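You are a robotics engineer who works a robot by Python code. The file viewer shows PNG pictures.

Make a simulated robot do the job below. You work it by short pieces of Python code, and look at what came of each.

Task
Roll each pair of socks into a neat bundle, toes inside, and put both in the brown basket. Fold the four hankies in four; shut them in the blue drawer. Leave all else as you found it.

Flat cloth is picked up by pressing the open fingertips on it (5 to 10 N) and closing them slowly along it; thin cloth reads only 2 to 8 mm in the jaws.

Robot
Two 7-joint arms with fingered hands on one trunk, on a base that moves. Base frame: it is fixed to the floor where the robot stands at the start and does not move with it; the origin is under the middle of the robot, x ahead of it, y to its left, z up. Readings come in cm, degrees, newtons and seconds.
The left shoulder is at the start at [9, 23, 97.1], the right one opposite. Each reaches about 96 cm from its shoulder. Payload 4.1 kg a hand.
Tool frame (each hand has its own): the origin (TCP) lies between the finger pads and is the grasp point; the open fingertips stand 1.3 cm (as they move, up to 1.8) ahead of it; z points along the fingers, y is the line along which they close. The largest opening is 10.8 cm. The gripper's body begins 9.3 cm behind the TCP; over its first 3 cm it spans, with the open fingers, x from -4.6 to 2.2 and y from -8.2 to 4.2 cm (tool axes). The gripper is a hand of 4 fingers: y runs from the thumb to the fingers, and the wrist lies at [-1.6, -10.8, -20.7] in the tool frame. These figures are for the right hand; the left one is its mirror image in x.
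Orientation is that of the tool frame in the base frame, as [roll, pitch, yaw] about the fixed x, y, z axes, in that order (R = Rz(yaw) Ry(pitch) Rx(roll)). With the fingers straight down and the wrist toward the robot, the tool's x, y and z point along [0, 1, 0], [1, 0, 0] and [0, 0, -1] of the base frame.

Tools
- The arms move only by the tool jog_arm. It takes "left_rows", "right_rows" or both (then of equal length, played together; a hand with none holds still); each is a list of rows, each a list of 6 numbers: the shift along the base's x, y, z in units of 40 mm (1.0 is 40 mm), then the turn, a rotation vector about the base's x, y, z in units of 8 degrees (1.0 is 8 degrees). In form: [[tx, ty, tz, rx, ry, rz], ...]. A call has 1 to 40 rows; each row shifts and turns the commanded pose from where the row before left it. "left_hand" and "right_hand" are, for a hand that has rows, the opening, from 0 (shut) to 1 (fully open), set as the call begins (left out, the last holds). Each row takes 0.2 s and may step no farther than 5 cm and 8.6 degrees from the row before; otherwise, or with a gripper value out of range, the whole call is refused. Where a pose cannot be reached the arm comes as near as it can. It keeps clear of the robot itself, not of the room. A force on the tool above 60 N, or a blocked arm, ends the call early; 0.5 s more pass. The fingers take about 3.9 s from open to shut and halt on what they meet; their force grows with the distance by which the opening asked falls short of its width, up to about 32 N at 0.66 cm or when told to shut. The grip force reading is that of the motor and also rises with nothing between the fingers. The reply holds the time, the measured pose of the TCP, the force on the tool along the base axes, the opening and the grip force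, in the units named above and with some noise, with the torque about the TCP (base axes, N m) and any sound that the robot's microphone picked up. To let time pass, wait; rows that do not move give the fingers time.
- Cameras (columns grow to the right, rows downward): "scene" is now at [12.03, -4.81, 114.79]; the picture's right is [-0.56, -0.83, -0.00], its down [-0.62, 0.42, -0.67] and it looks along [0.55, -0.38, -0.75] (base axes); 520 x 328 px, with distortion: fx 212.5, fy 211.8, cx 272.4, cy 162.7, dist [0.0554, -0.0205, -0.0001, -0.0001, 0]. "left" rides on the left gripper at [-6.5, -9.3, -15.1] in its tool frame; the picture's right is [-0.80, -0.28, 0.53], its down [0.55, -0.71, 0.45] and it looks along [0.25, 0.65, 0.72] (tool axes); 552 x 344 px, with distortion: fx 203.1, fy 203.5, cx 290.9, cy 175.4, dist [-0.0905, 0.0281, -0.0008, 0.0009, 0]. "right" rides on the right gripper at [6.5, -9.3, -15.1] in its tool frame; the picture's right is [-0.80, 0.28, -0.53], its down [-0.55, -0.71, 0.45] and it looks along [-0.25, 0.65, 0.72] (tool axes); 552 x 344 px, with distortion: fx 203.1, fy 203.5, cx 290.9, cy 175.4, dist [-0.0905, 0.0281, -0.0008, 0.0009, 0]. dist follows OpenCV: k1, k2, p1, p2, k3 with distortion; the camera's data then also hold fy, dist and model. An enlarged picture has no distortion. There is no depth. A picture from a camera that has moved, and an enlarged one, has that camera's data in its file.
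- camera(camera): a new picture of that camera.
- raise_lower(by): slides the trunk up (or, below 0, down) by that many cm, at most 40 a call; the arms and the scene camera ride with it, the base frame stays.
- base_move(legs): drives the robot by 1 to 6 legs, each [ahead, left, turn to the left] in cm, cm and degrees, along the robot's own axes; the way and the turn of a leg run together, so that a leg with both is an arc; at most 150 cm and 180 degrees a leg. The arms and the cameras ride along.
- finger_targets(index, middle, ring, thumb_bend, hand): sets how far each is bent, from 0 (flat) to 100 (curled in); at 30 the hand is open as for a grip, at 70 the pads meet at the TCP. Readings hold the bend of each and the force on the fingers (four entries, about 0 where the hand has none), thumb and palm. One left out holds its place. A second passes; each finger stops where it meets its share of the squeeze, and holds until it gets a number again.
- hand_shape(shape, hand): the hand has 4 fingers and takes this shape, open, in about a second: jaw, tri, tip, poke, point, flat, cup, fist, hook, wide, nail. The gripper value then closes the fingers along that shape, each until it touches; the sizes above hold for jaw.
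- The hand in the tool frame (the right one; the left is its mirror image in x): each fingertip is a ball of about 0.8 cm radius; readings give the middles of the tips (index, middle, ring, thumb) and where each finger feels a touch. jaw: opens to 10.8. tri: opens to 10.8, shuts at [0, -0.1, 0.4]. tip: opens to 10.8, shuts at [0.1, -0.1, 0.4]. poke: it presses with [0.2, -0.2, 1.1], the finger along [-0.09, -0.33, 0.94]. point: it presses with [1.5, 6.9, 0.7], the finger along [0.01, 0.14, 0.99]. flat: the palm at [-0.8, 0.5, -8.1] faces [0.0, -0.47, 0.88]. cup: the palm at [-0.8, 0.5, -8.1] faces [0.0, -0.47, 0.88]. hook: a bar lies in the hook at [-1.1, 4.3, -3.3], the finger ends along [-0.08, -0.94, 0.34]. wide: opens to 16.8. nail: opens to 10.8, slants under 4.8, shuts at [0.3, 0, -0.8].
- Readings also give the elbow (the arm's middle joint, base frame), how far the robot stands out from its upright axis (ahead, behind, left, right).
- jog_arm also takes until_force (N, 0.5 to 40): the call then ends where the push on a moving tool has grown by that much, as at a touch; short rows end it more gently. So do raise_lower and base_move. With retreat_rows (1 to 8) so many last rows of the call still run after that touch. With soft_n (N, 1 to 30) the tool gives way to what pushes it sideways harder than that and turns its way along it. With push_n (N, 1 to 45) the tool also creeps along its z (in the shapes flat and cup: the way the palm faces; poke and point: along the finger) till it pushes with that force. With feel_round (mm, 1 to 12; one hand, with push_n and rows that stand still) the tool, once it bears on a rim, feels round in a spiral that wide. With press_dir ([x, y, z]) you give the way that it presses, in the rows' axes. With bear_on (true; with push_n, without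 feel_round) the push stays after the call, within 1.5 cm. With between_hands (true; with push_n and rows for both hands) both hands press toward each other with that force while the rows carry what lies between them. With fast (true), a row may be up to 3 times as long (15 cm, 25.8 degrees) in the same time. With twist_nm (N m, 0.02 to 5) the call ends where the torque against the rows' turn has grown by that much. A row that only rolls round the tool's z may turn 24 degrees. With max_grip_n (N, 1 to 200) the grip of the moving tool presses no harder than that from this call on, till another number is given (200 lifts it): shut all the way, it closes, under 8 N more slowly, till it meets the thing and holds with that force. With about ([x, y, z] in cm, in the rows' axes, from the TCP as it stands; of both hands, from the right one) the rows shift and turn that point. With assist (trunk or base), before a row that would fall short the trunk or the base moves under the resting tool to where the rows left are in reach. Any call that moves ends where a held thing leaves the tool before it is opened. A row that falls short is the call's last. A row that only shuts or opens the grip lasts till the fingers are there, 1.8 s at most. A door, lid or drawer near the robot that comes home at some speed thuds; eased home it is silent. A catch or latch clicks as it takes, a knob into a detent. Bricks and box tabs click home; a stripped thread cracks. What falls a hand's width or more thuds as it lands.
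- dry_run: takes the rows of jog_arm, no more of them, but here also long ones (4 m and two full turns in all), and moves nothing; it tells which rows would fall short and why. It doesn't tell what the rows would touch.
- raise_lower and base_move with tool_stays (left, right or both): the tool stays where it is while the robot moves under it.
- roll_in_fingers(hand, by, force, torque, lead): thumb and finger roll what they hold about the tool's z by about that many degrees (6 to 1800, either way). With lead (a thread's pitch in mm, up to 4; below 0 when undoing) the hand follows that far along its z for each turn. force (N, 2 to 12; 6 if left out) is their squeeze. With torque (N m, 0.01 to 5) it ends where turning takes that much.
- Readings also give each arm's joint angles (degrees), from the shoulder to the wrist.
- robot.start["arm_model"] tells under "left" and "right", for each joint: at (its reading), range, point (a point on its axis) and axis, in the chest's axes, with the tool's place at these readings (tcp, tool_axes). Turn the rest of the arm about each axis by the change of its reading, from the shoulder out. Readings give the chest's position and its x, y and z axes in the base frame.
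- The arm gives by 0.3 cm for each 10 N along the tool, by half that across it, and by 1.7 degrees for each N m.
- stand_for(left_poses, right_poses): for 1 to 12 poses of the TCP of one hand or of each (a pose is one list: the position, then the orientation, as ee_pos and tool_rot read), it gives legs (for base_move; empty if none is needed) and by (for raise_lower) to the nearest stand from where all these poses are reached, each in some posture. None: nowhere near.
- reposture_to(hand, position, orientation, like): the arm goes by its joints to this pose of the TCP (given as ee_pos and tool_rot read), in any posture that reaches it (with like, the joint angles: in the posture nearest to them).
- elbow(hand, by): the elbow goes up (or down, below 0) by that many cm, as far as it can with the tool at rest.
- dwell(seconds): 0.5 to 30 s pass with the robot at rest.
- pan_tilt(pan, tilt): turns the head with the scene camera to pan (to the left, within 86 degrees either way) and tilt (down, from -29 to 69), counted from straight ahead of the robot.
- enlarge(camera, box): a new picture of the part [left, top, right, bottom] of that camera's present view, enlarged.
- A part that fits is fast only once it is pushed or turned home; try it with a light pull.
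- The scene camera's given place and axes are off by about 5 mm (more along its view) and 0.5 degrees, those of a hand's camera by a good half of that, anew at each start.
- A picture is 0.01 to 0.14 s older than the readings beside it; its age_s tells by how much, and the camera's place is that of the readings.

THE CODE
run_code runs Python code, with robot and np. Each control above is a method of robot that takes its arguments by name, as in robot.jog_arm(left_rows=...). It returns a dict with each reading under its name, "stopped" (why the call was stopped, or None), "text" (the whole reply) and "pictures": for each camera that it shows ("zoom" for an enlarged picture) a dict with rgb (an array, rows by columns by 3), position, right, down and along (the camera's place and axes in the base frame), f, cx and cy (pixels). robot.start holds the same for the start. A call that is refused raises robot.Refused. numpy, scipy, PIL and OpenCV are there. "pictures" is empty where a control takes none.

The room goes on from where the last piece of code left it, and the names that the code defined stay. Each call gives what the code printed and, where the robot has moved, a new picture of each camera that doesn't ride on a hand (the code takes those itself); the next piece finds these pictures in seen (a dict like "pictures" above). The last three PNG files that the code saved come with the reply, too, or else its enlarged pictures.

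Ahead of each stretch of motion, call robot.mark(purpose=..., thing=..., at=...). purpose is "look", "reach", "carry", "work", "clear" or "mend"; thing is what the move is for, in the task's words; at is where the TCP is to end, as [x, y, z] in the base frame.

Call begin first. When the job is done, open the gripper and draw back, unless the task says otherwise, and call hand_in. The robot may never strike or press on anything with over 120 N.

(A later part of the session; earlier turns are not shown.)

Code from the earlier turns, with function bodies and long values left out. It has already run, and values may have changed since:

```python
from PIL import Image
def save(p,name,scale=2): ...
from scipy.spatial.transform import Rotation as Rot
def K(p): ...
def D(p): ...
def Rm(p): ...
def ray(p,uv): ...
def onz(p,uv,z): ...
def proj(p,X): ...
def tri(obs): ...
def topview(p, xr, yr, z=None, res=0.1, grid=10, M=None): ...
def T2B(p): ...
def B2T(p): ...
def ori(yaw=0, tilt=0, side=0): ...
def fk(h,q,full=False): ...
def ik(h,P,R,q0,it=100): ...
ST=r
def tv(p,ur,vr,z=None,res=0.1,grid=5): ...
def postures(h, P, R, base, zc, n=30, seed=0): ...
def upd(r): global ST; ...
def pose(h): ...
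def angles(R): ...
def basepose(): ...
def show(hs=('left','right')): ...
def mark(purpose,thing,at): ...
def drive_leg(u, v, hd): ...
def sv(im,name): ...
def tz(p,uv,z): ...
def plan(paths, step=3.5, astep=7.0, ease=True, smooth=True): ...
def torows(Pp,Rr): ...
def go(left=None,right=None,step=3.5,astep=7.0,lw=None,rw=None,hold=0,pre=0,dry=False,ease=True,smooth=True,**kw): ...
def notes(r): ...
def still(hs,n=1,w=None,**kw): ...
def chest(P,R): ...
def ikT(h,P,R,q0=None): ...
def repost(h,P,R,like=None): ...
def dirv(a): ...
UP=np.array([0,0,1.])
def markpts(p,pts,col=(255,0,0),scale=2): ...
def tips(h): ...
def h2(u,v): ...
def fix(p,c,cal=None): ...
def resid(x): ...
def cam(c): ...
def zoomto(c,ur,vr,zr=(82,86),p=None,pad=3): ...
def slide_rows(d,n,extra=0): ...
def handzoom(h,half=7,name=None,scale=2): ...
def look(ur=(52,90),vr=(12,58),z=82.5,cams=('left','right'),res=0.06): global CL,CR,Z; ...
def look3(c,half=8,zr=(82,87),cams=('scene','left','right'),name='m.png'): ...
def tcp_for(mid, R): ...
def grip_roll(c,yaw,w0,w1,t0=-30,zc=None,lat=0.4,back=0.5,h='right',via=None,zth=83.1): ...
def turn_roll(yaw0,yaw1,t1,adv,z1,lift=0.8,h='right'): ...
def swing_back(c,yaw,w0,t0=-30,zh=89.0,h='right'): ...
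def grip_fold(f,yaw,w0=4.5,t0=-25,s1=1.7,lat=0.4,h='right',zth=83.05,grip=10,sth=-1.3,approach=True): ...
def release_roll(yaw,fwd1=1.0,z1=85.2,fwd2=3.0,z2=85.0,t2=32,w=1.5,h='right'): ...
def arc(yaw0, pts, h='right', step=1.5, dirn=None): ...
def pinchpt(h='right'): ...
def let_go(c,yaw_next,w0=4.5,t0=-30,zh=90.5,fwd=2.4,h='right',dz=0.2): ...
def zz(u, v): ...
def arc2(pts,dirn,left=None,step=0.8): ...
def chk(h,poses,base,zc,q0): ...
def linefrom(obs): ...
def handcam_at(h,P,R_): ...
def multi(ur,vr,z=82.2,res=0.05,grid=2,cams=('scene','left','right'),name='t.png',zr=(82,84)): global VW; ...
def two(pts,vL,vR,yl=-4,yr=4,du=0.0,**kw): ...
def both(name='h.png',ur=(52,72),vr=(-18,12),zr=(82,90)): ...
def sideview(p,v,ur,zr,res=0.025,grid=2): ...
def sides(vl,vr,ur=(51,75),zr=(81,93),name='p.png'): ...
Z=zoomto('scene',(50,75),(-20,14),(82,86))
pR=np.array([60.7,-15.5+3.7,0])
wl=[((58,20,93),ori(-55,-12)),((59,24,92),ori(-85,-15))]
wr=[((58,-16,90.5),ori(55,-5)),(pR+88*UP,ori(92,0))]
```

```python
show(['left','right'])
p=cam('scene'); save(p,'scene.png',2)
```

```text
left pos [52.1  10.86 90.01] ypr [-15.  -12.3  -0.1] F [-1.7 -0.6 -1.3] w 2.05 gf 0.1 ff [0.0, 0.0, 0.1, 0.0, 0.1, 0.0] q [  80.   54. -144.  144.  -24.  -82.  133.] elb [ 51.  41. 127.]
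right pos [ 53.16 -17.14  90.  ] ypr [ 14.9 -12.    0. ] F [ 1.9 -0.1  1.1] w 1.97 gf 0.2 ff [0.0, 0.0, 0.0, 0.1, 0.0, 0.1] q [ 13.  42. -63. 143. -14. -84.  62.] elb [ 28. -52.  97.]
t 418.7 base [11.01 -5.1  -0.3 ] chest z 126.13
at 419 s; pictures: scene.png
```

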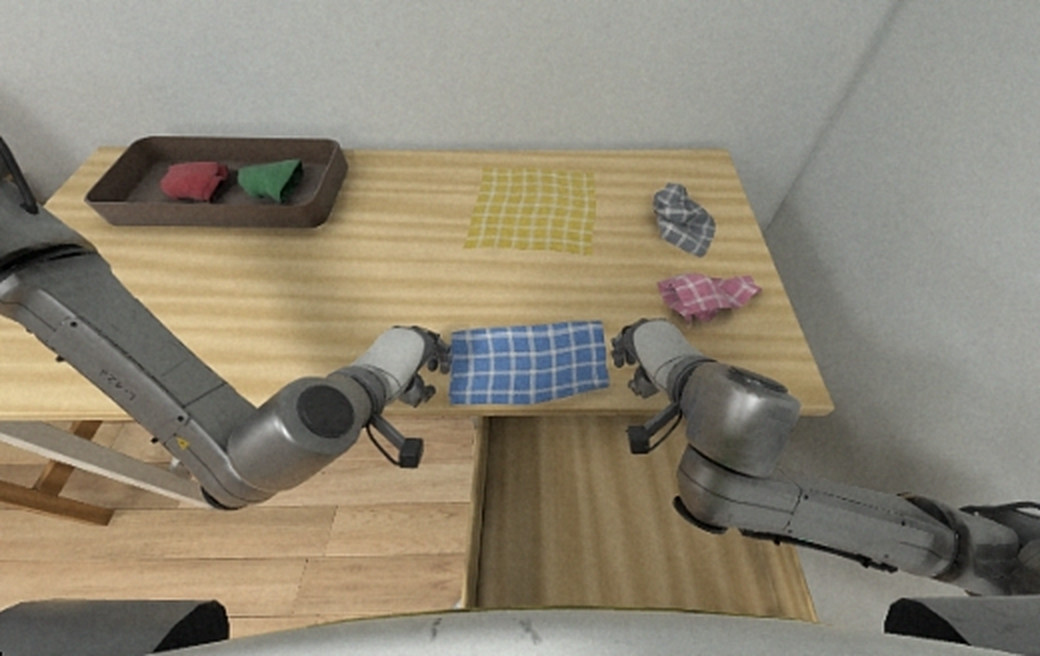

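```python
q0=np.array(ST['left_joint angles']); q1,e=ikT('left',np.array([59,24,92.]),ori(-85,-15),[30,47,-45,109,90,-54,-48]); print(q1.round(),e)
b=basepose(); Rb=Rot.from_euler('z',b[2],degrees=True).as_matrix()
for s in np.linspace(0,1,9):
    q=q0+(q1-q0)*s; out=fk('left',q,True); pts=out[2]@Rb.T+[b[0],b[1],126.13]
    print(round(s,2),(Rb@out[0]+[b[0],b[1],126.13]).round(),angles(Rb@out[1]).round(),'elb',pts[3].round(),'wr',pts[5].round())
print(robot.start['arm_model']['left'])
```

```text
[ 18.  72. -26. 116. 115. -57. -60.] 0.0007478381882196966
0.0 [52. 11. 90.] [-15. -13.  -0.] elb [ 51.  41. 127.] wr [ 38.  17. 108.]
0.12 [54. 13. 87.] [-20.  -3.  12.] elb [ 49.  43. 123.] wr [ 42.  15. 107.]
0.25 [54. 16. 84.] [-25.  11.  18.] elb [ 47.  45. 121.] wr [ 46.  14. 106.]
0.38 [54. 18. 82.] [-33.  23.  16.] elb [ 45.  47. 118.] wr [ 50.  16. 105.]
0.5 [54. 20. 82.] [-46.  30.   6.] elb [ 42.  48. 116.] wr [ 54.  18. 105.]
0.62 [54. 21. 83.] [-62.  28.  -6.] elb [ 39.  50. 115.] wr [ 57.  23. 106.]
0.75 [55. 22. 84.] [-73.  16. -13.] elb [ 35.  52. 115.] wr [ 59.  28. 106.]
0.88 [56. 23. 87.] [-80.   1. -11.] elb [ 32.  53. 114.] wr [ 60.  34. 107.]
1.0 [59. 24. 92.] [-85. -15.   0.] elb [ 28.  54. 115.] wr [ 59.  40. 109.]
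{'at': [113.79, 38.69, -74.23, 70.23, -96.7, 85.37, -123.41], 'range': [[-66.0, 170.0], [-23.0, 147.0], [-147.0, 147.0], [2.0, 144.0], [-164.0, 164.0], [-115.0, 115.0], [-172.0, 172.0]], 'point': [[6.73, 16.76, 0.02], [8.71, 23.22, 2.92], [18.48, 25.98, 8.31], [41.93, 29.36, 21.23], [49.38, 22.32, 25.28], [55.98, 0.05, 27.92], [59.29, 0.06, 23.53]], 'axis': [[0.0008, -0.9559, -0.2936], [-0.4059, -0.2686, 0.8736], [-0.85, -0.2403, -0.4688], [0.4819, 0.0049, -0.8762], [-0.4878, 0.8322, -0.2636], [0.6667, 0.5501, 0.5029], [-0.6011, -0.0023, 0.7992]], 'slides': [False, False, False, False, False, False, False], 'tcp': [66.79, -1.52, 7.21], 'tool_axes': [[-0.0008, 1.0, 0.0022], [1.0, 0.0008, -0.0009], [-0.0009, 0.0022, -1.0]]}
at 419 s; pictures: none, as the robot has not moved
```

```python
pR=np.array([60.7,-11.8,0]); wl=[((58,20,94),ori(-55,-12)),((59,24,92),ori(-85,-15))]; wr=[((58,-16,90.5),ori(55,-5)),(pR+88*UP,ori(92,0))]
r=go(left=wl,right=wr,rw=4,dry=True)
if 'every row' in r['text']:
    mark('reach','blue hankie',pR+88*UP); go(left=wl,right=wr,rw=4); show()
    multi((48,72),(-22,16),cams=('scene','right'),res=0.05); handzoom('right',9); save(cam('scene'),'scene.png',2)
```

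```text
13 rows; every row is in reach
left fingertips at the last pose, as now bent (base frame): [[62.0, 5.8, 92.0], [63.9, 5.4, 92.0], [65.7, 5.1, 92.4], [63.6, 9.0, 91.2]]
right fingertips at the last pose, as now bent (base frame): [[54.7, -25.7, 87.5], [56.6, -26.1, 87.5], [58.3, -26.4, 87.9], [54.9, -29.4, 87.6]]
  >> left joints allow a turn about the tool's z of: [360.0, -170.0]
  >> right joints allow a turn about the tool's z of: [110.0, -190.0]
left pos [59.   24.09 91.95] ypr [-84.9 -14.9   0.3] F [ 0.5 -0.2 -1.8] w 2.05 gf 0.0 ff [0.1, 0.0, 0.0, 0.0, 0.0, 0.0] q [ 37.  82. -69. 100. -34.  44.  79.] elb [ 32.  55. 123.]
right pos [ 60.61 -11.68  87.87] ypr [92.   0.   0.3] F [ 1.3 -1.1  2.1] w 3.86 gf 0.1 ff [0.0, 0.0, 0.0, 0.0, 0.1, 0.0] q [ 58.  53. -78. 121.  77. -43. -16.] elb [ 48. -53. 117.]
t 422.5 base [11.   -5.09 -0.3 ] chest z 126.21
at 422 s; pictures: scene, t.png, r.png, scene.png
```

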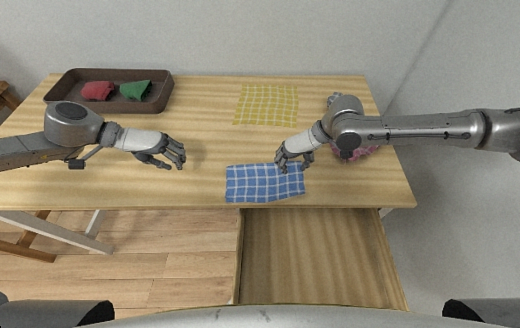

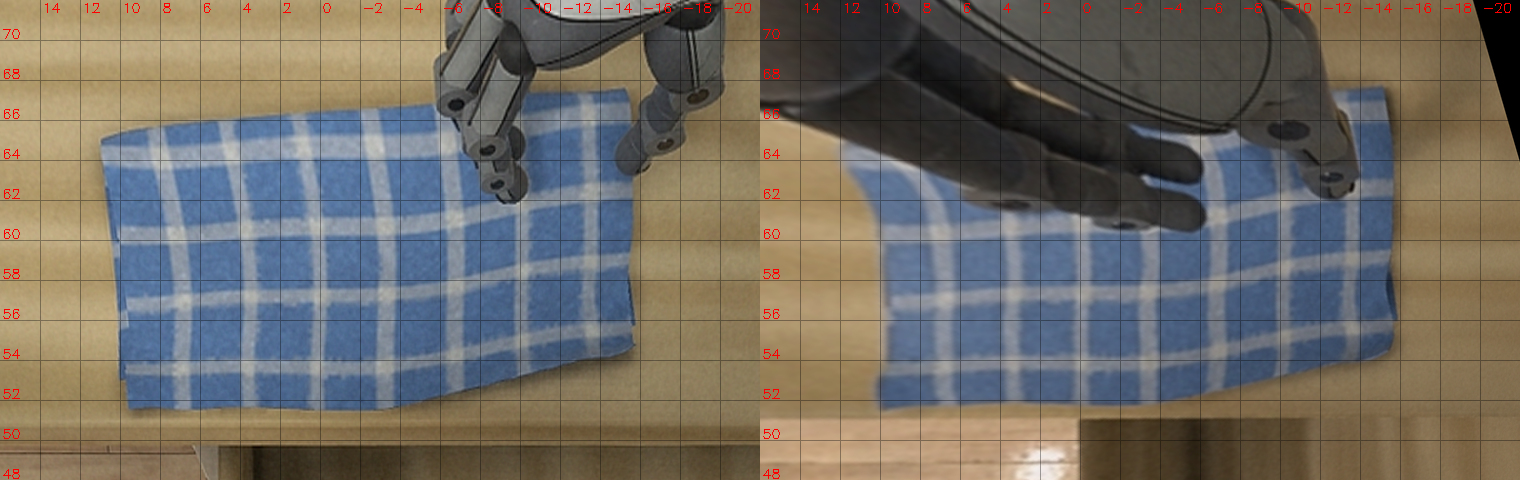

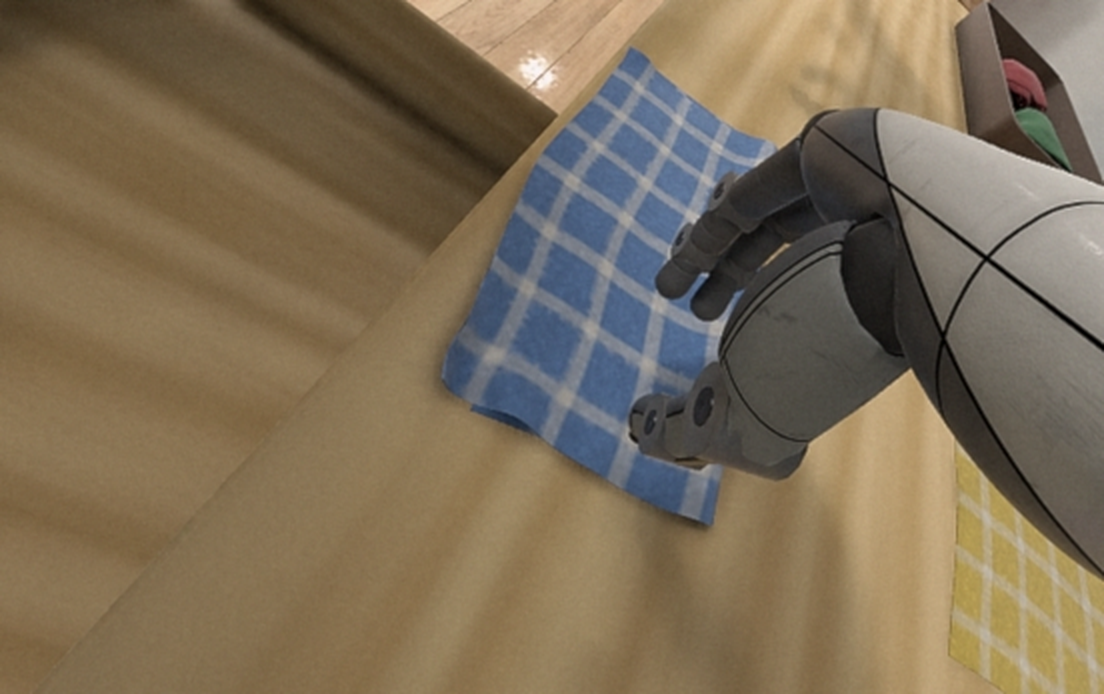

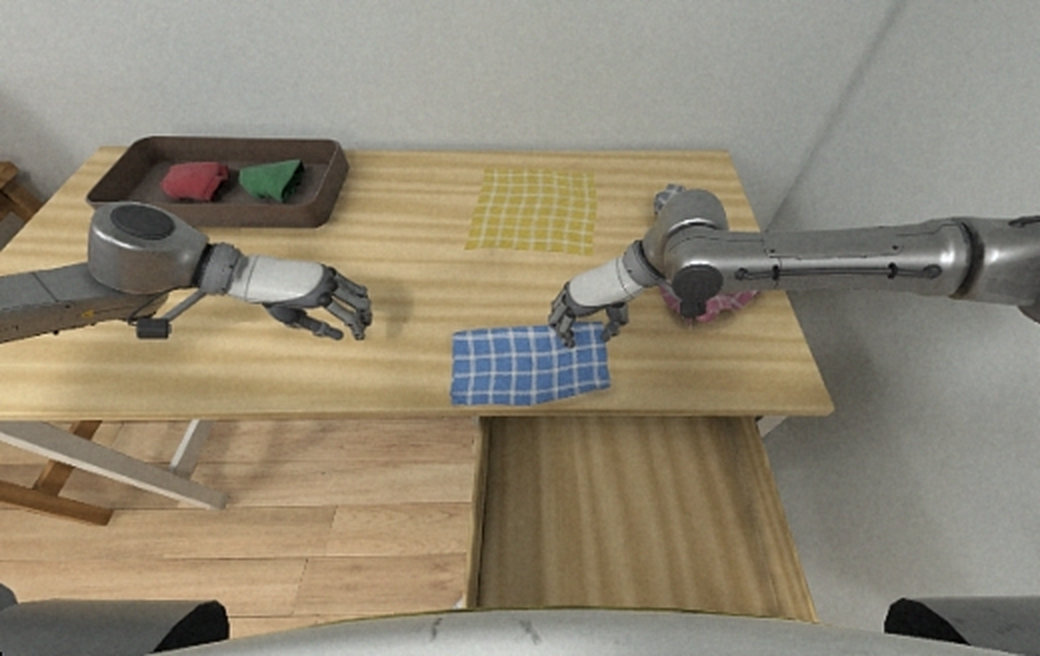

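```python
pR=np.array([60.9,-11.9,0])
mark('reach','blue hankie',pR+83.4*UP)
go(right=[(pR+83.9*UP,ori(92,0))],step=1.5)
still(['right'],6,push_n=7); show(['right'])
r=upd(robot.jog_arm(right_rows=slide_rows(1.4*dirv(92),7,3),right_hand=0,push_n=7,max_grip_n=10)); notes(r); show(['right'])
G0=pinchpt(); print(G0)
mark('work','blue hankie',G0+2*dirv(92)+3.5*UP)
arc(92,[(2.0,86.3,0,92)])
multi((48,72),(-22,16),cams=('scene','right'),res=0.05); handzoom('right',9); z=zoomto('left',(52,70),(-20,10),(82,90)); save(z,'l.png',2)
```

```text
>> right joints allow a turn about the tool's z of: [140.0, -230.0]
  >> left_mean force: [0.3, -0.3, -1.82]
  >> right_mean force: [-0.68, -2.52, 2.73]
  >> right joints allow a turn about the tool's z of: [140.0, -230.0]
right pos [ 60.94 -11.87  83.39] ypr [92.   0.1 -0.2] F [-0.3 -1.6  4.5] w 3.89 gf 0.1 ff [0.0, 0.1, 0.0, 0.1, 0.1, 0.0] q [ 56.  50. -81. 116.  74. -40. -18.] elb [ 48. -52. 115.]
t 425.2 base [11.   -5.09 -0.3 ] chest z 126.14
  >> left_mean force: [-0.01, -0.23, -1.82]
  >> right_mean force: [0.54, -2.93, 6.65]
  >> right joints allow a turn about the tool's z of: [140.0, -230.0]
right pos [ 60.94 -10.53  83.44] ypr [92.   0.1 -0.2] F [ 1.5 -2.5  6.2] w 0.0 gf 9.6 ff [0.0, 0.0, 0.1, 0.1, 0.0, 0.1] q [ 56.  49. -81. 116.  73. -41. -17.] elb [ 48. -51. 114.]
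t 427.8 base [11.   -5.09 -0.3 ] chest z 126.13
[ 60.94 -10.63  83.06]
  >> right joints allow a turn about the tool's z of: [110.0, -190.0]
right pos [60.87 -8.57 86.46] ypr [92.   0.1 -0.2] F [ 1.3 -1.5 -0.4] w 0.0 gf 9.9 ff [0.0, 0.1, 0.1, 0.0, 0.0, 0.0] q [ 58.  48. -80. 118.  72. -43. -12.] elb [ 49. -50. 115.]
t 429.1 base [11.   -5.09 -0.3 ] chest z 126.13
at 429 s; pictures: scene, t.png, r.png, l.png
```

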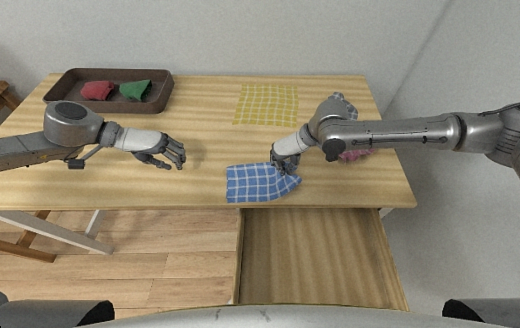

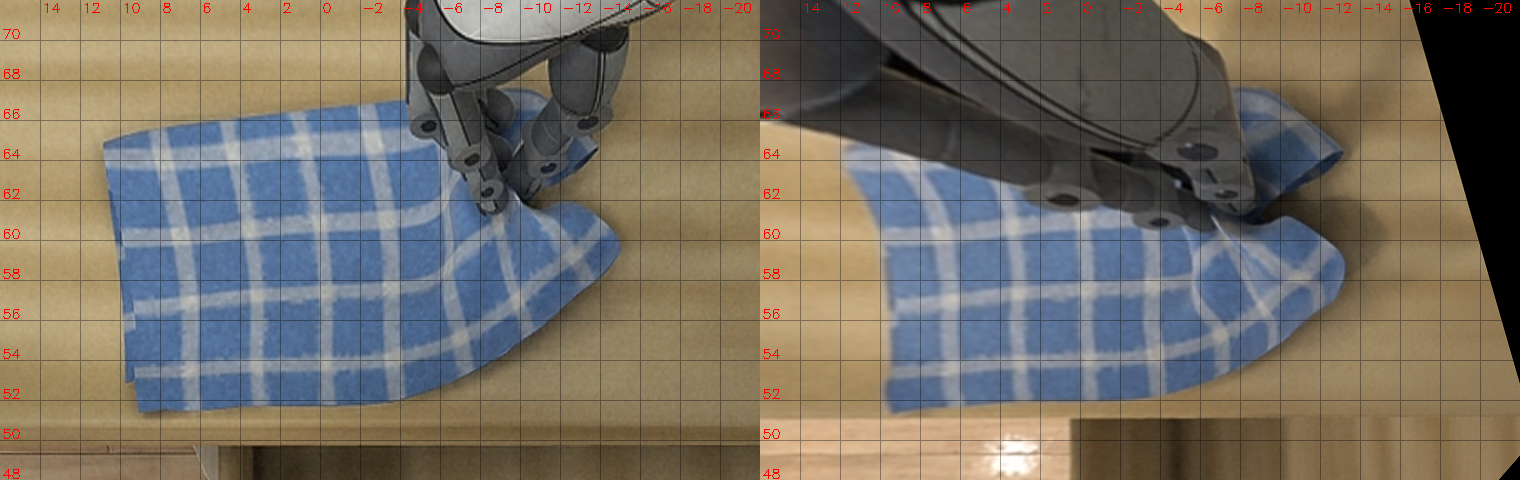

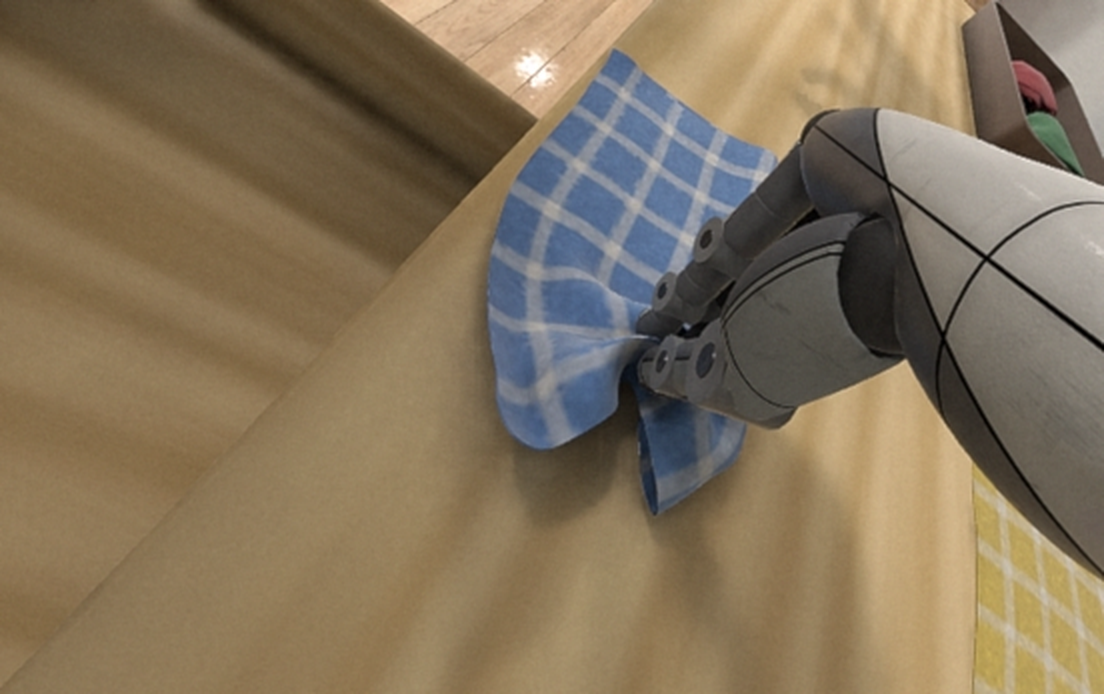

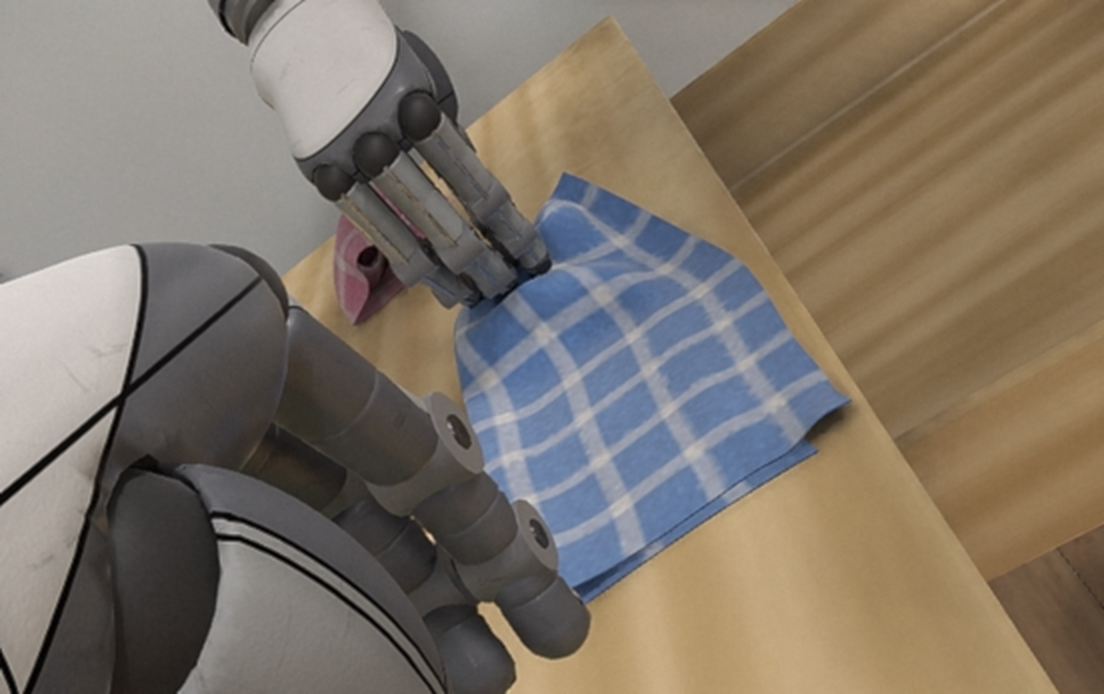

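```python
mark('work','blue hankie',(59.6,4.6,85.4))
arc(92,[(5.2,88.6,8,93),(9.0,89.2,18,94),(12.6,88.0,30,96),(15.2,85.6,38,97)],dirn=94.8)
multi((48,72),(-16,16),cams=('scene','right','left'),res=0.06); handzoom('right',9); z=zoomto('left',(52,70),(-8,12),(82,88)); save(z,'l.png',2)
```

```text
>> right joints allow a turn about the tool's z of: [110.0, -70.0]
right pos [59.6   4.82 85.86] ypr [97.3 38.   0.3] F [ 2.6 -1.1  3.5] w 0.0 gf 10.2 ff [0.1, 0.0, 0.1, 0.0, 0.0, 0.0] q [ 79.  11. -90.  95.  76. -76.   4.] elb [ 57. -24. 118.]
t 432.0 base [11.   -5.09 -0.3 ] chest z 126.13
at 432 s; pictures: scene, t.png, r.png, l.png
```

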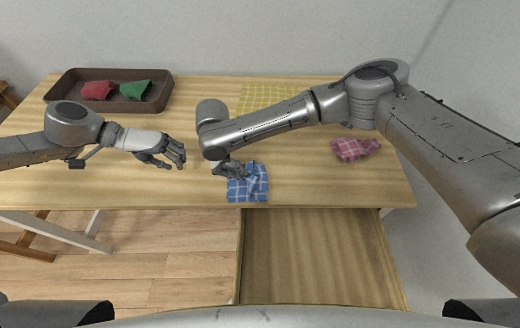

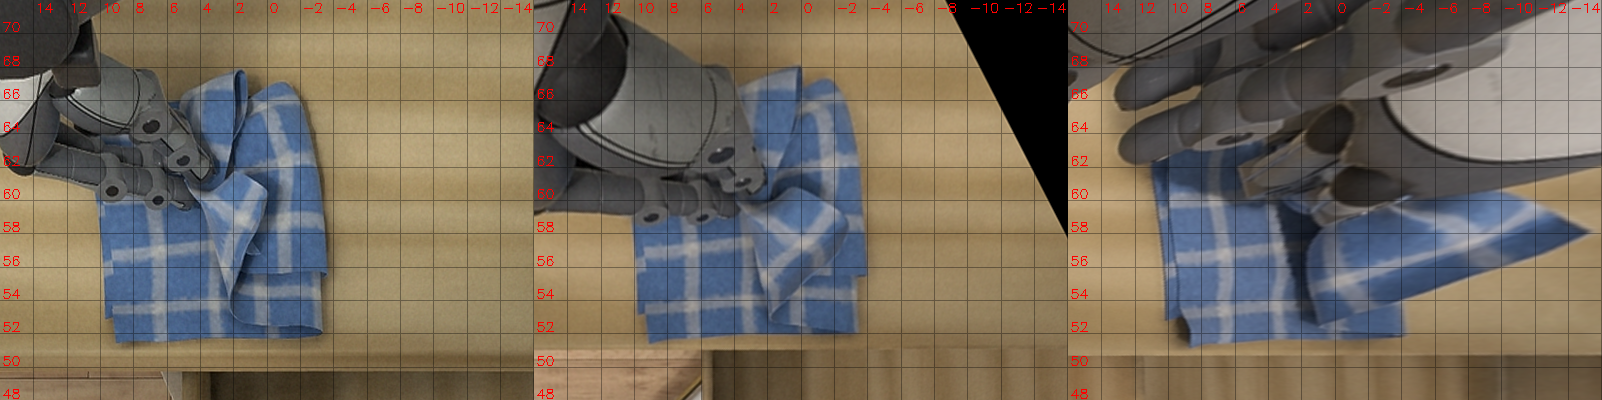

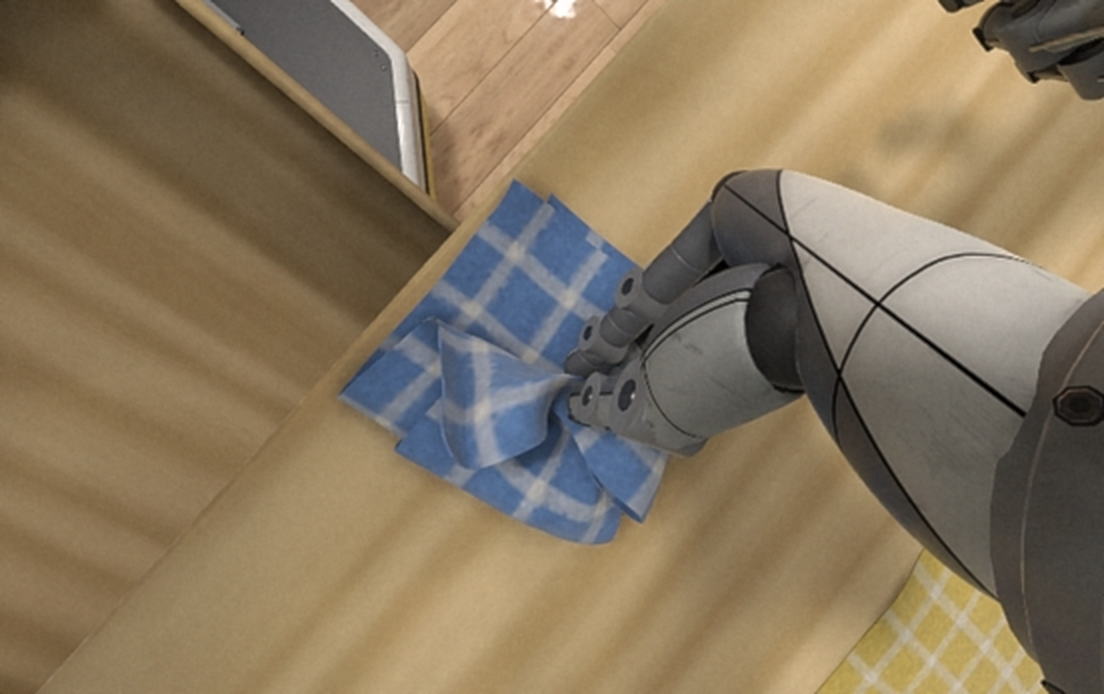

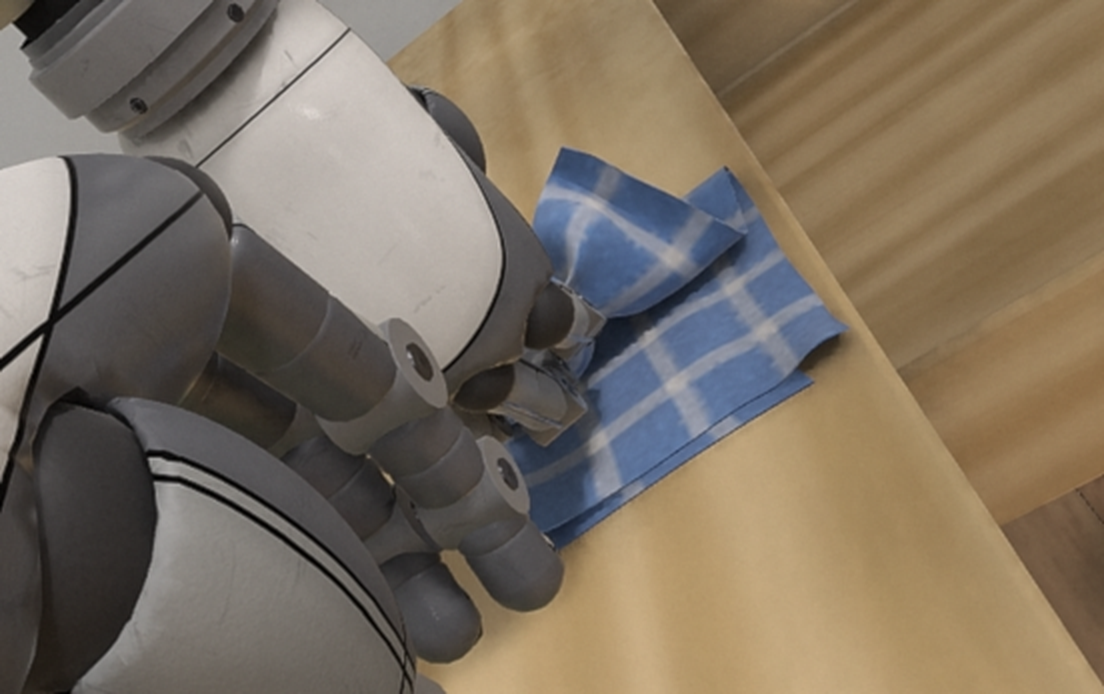

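```python
G1=pinchpt(); print(G1); d=dirv(96)
def wp(m,yaw,t): R_=ori(yaw,t); return (tcp_for(m,R_),R_)
def at(s,z): m=G1+s*d; m[2]=z; return m
mark('clear','blue hankie',at(3,85.3))
go(right=[wp(at(1.0,85.6),97,34),wp(at(3.0,85.2),97,20)],rw=2.4,step=0.7,astep=4,pre=2); show(['right'])
multi((48,72),(-10,16),cams=('scene','right','left'),res=0.05); handzoom('right',9); z=zoomto('left',(52,70),(-8,12),(82,88)); save(z,'l.png',2)
```

```text
[59.64  4.51 85.62]
  >> right joints allow a turn about the tool's z of: [140.0, -90.0]
right pos [59.28  7.77 85.51] ypr [96.8 19.9 -0.1] F [ 1.5 -1.2  1.2] w 2.35 gf 0.1 ff [0.0, 0.0, 0.0, 0.1, 0.0, 0.0] q [ 73.  17. -87. 100.  70. -62.   3.] elb [ 57. -29. 116.]
t 434.5 base [11.   -5.09 -0.3 ] chest z 126.17
at 435 s; pictures: scene, t.png, r.png, l.png
```

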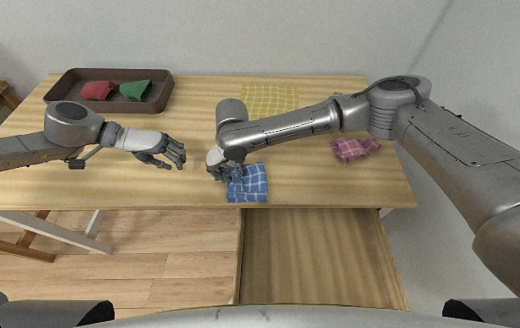

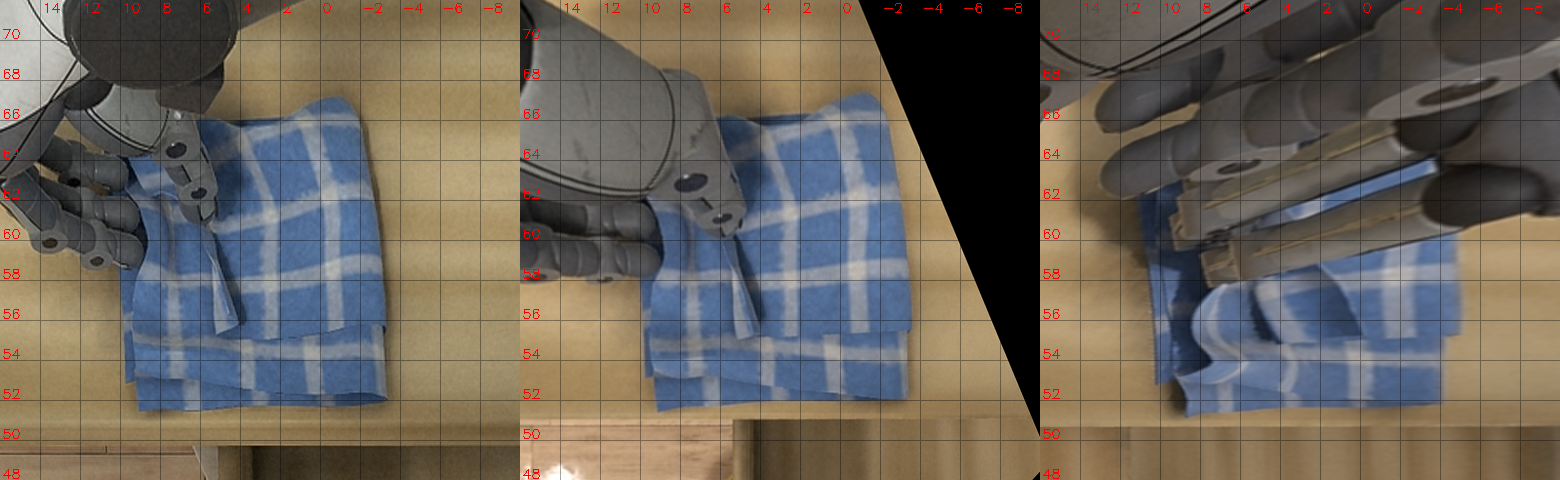

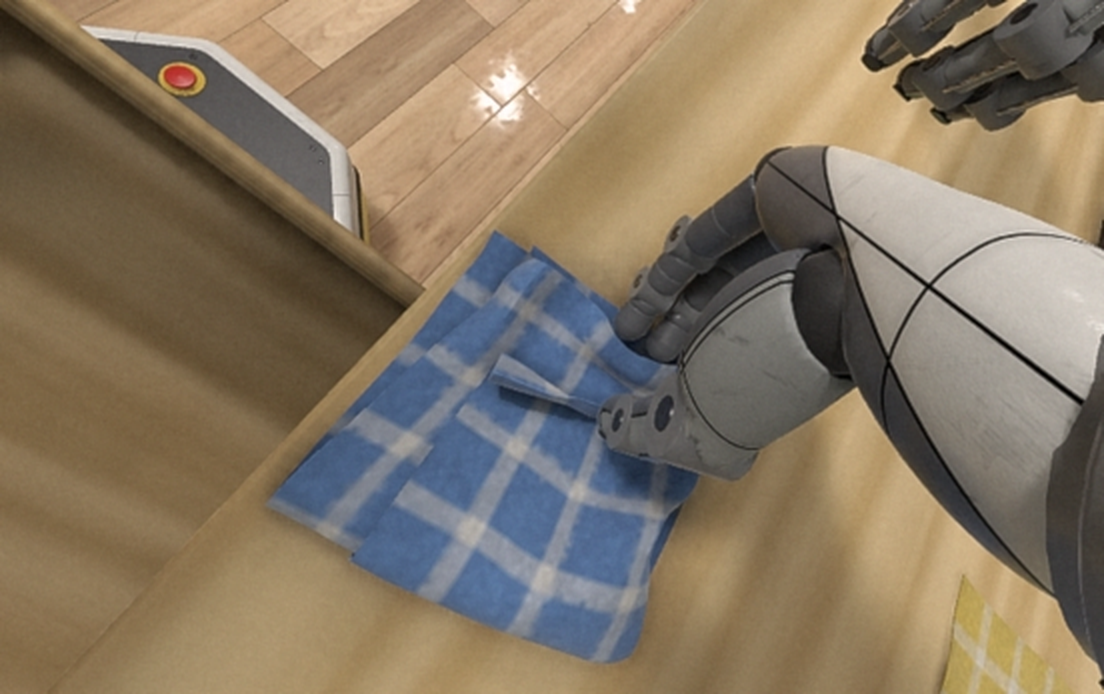

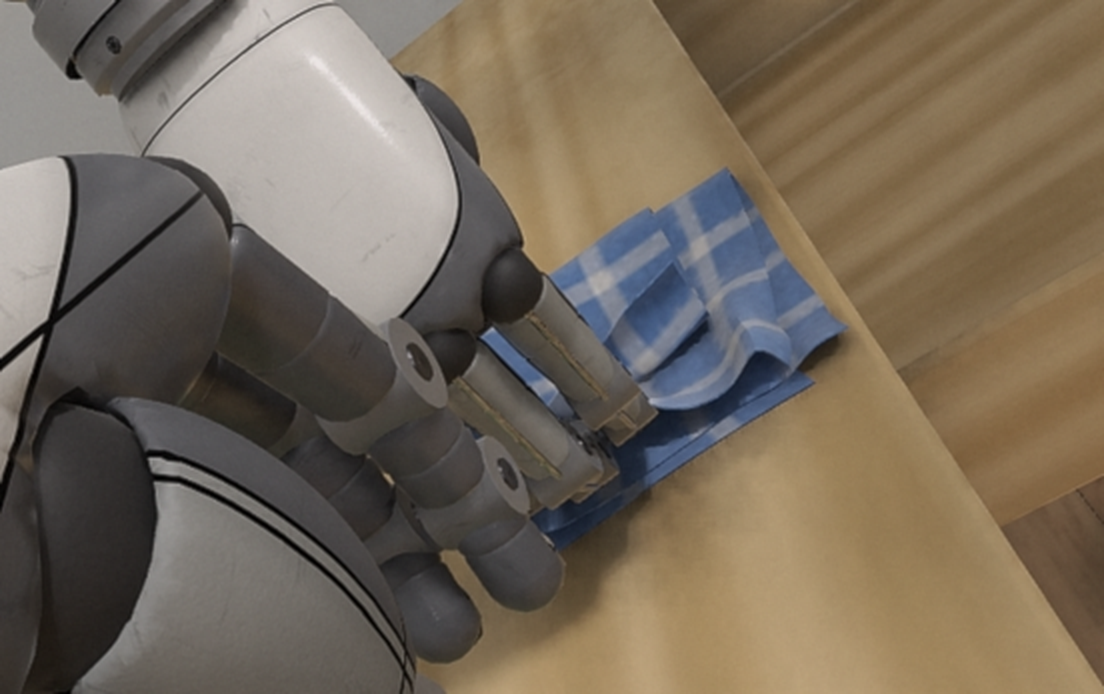

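```python
mark('clear','blue hankie',(58,8,93))
go(right=[wp(at(6.0,84.9),97,6),wp(at(9.2,84.9),97,0),wp(at(10.0,88),96,0),wp(np.array([59.5,6,93.]),90,-5)],step=1.6,astep=6); show(['right'])
multi((48,72),(-10,16),cams=('scene','right','left'),res=0.05); handzoom('right',12); z=zoomto('left',(52,70),(-8,12),(82,88)); save(z,'l.png',2)
```

```text
>> right joints allow a turn about the tool's z of: [100.0, -190.0]
right pos [59.46  6.03 93.47] ypr [90.  -5.1  0. ] F [ 1.2 -1.1  1.9] w 2.35 gf 0.1 ff [0.1, 0.1, 0.1, 0.0, 0.0, 0.0] q [ 63.  32. -75. 117.  64. -48.   6.] elb [ 54. -40. 114.]
t 438.9 base [11.   -5.09 -0.3 ] chest z 126.07
at 439 s; pictures: scene, t.png, r.png, l.png
```

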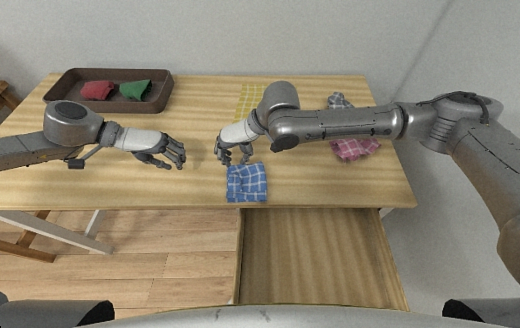

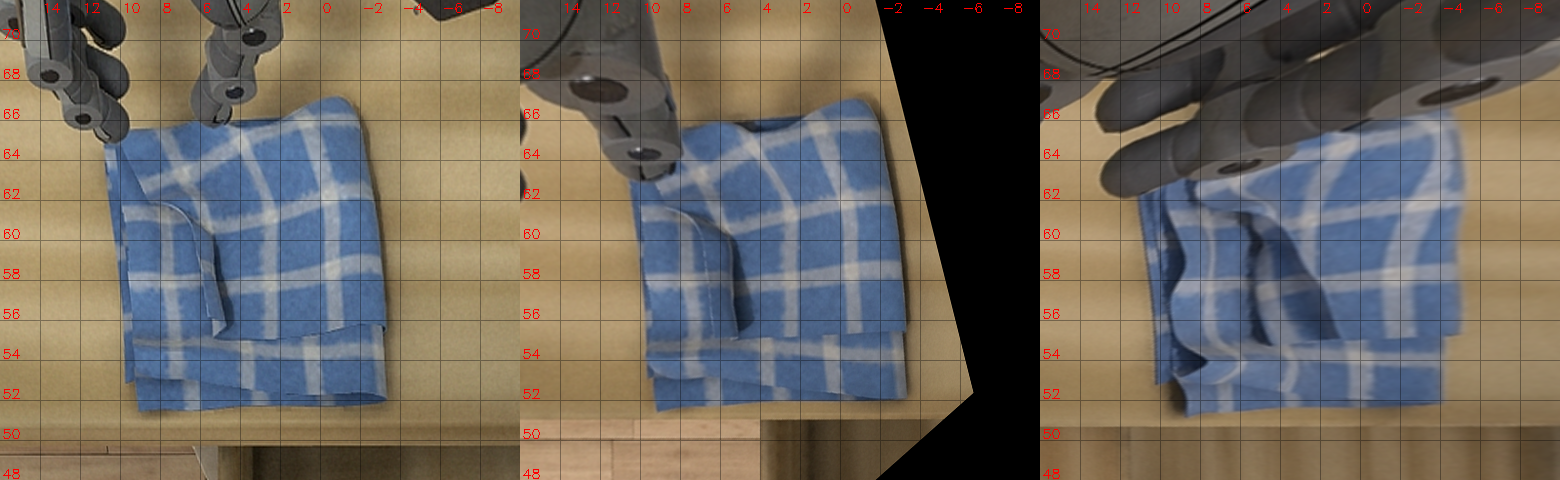

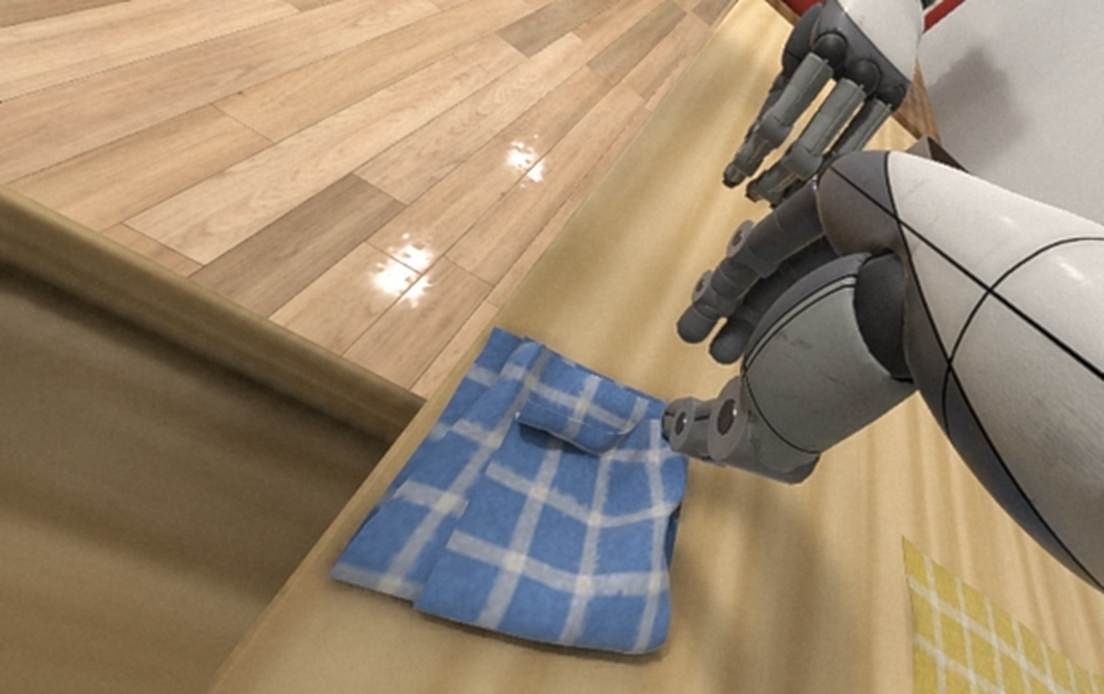

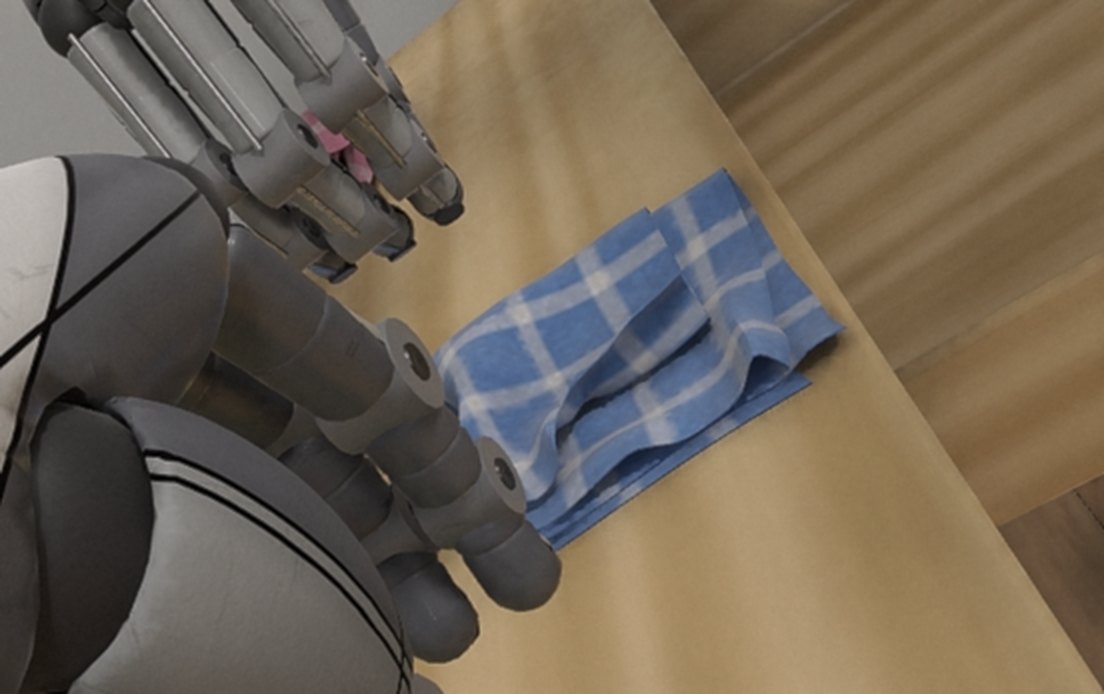

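```python
look3((58,6),half=6,zr=(82,86))
```

```text
at 439 s; pictures: s.png, l.png, r.png
```

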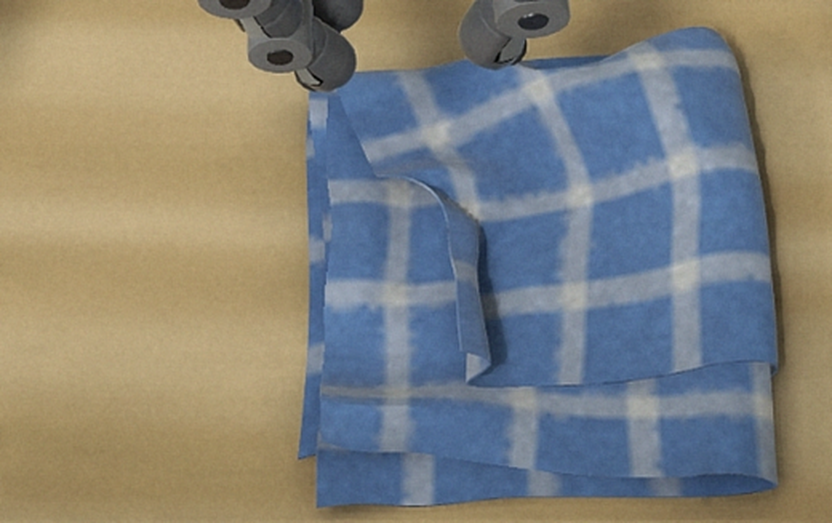

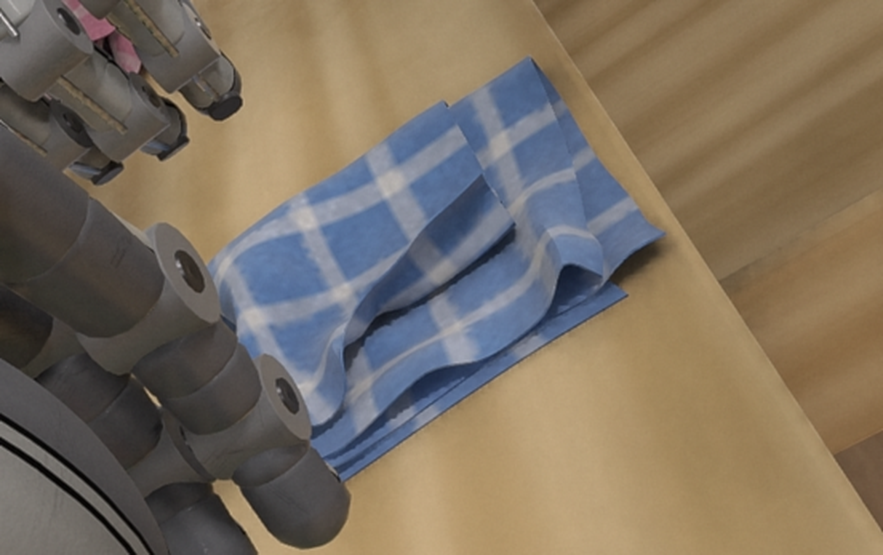

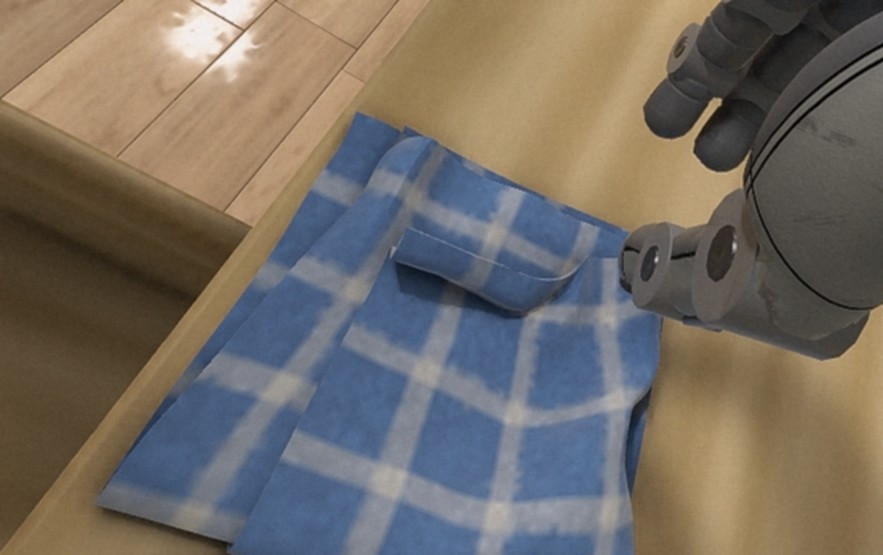

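```python
mark('work','blue hankie',(57.3,11,84.8))
go(right=[((57.6,0.8,87.5),ori(90,6)),((57.5,1.8,84.9),ori(90,8)),((57.4,5,84.6),ori(90,5)),((57.3,10.0,84.6),ori(90,2)),((57.3,11.5,87.5),ori(90,0)),((59,6,93),ori(85,-6))],step=1.7,astep=6); show(['right'])
look3((58,5),half=7,zr=(82,86))
```

```text
>> right joints allow a turn about the tool's z of: [90.0, -200.0]
right pos [59.06  5.98 92.96] ypr [84.8 -5.8  0. ] F [ 2.7 -1.4  1. ] w 2.35 gf 0.2 ff [0.0, 0.0, 0.0, 0.0, 0.0, 0.1] q [ 60.  32. -74. 118.  56. -50.  13.] elb [ 53. -41. 112.]
t 443.5 base [11.   -5.09 -0.3 ] chest z 126.09
at 443 s; pictures: scene, s.png, l.png, r.png
```

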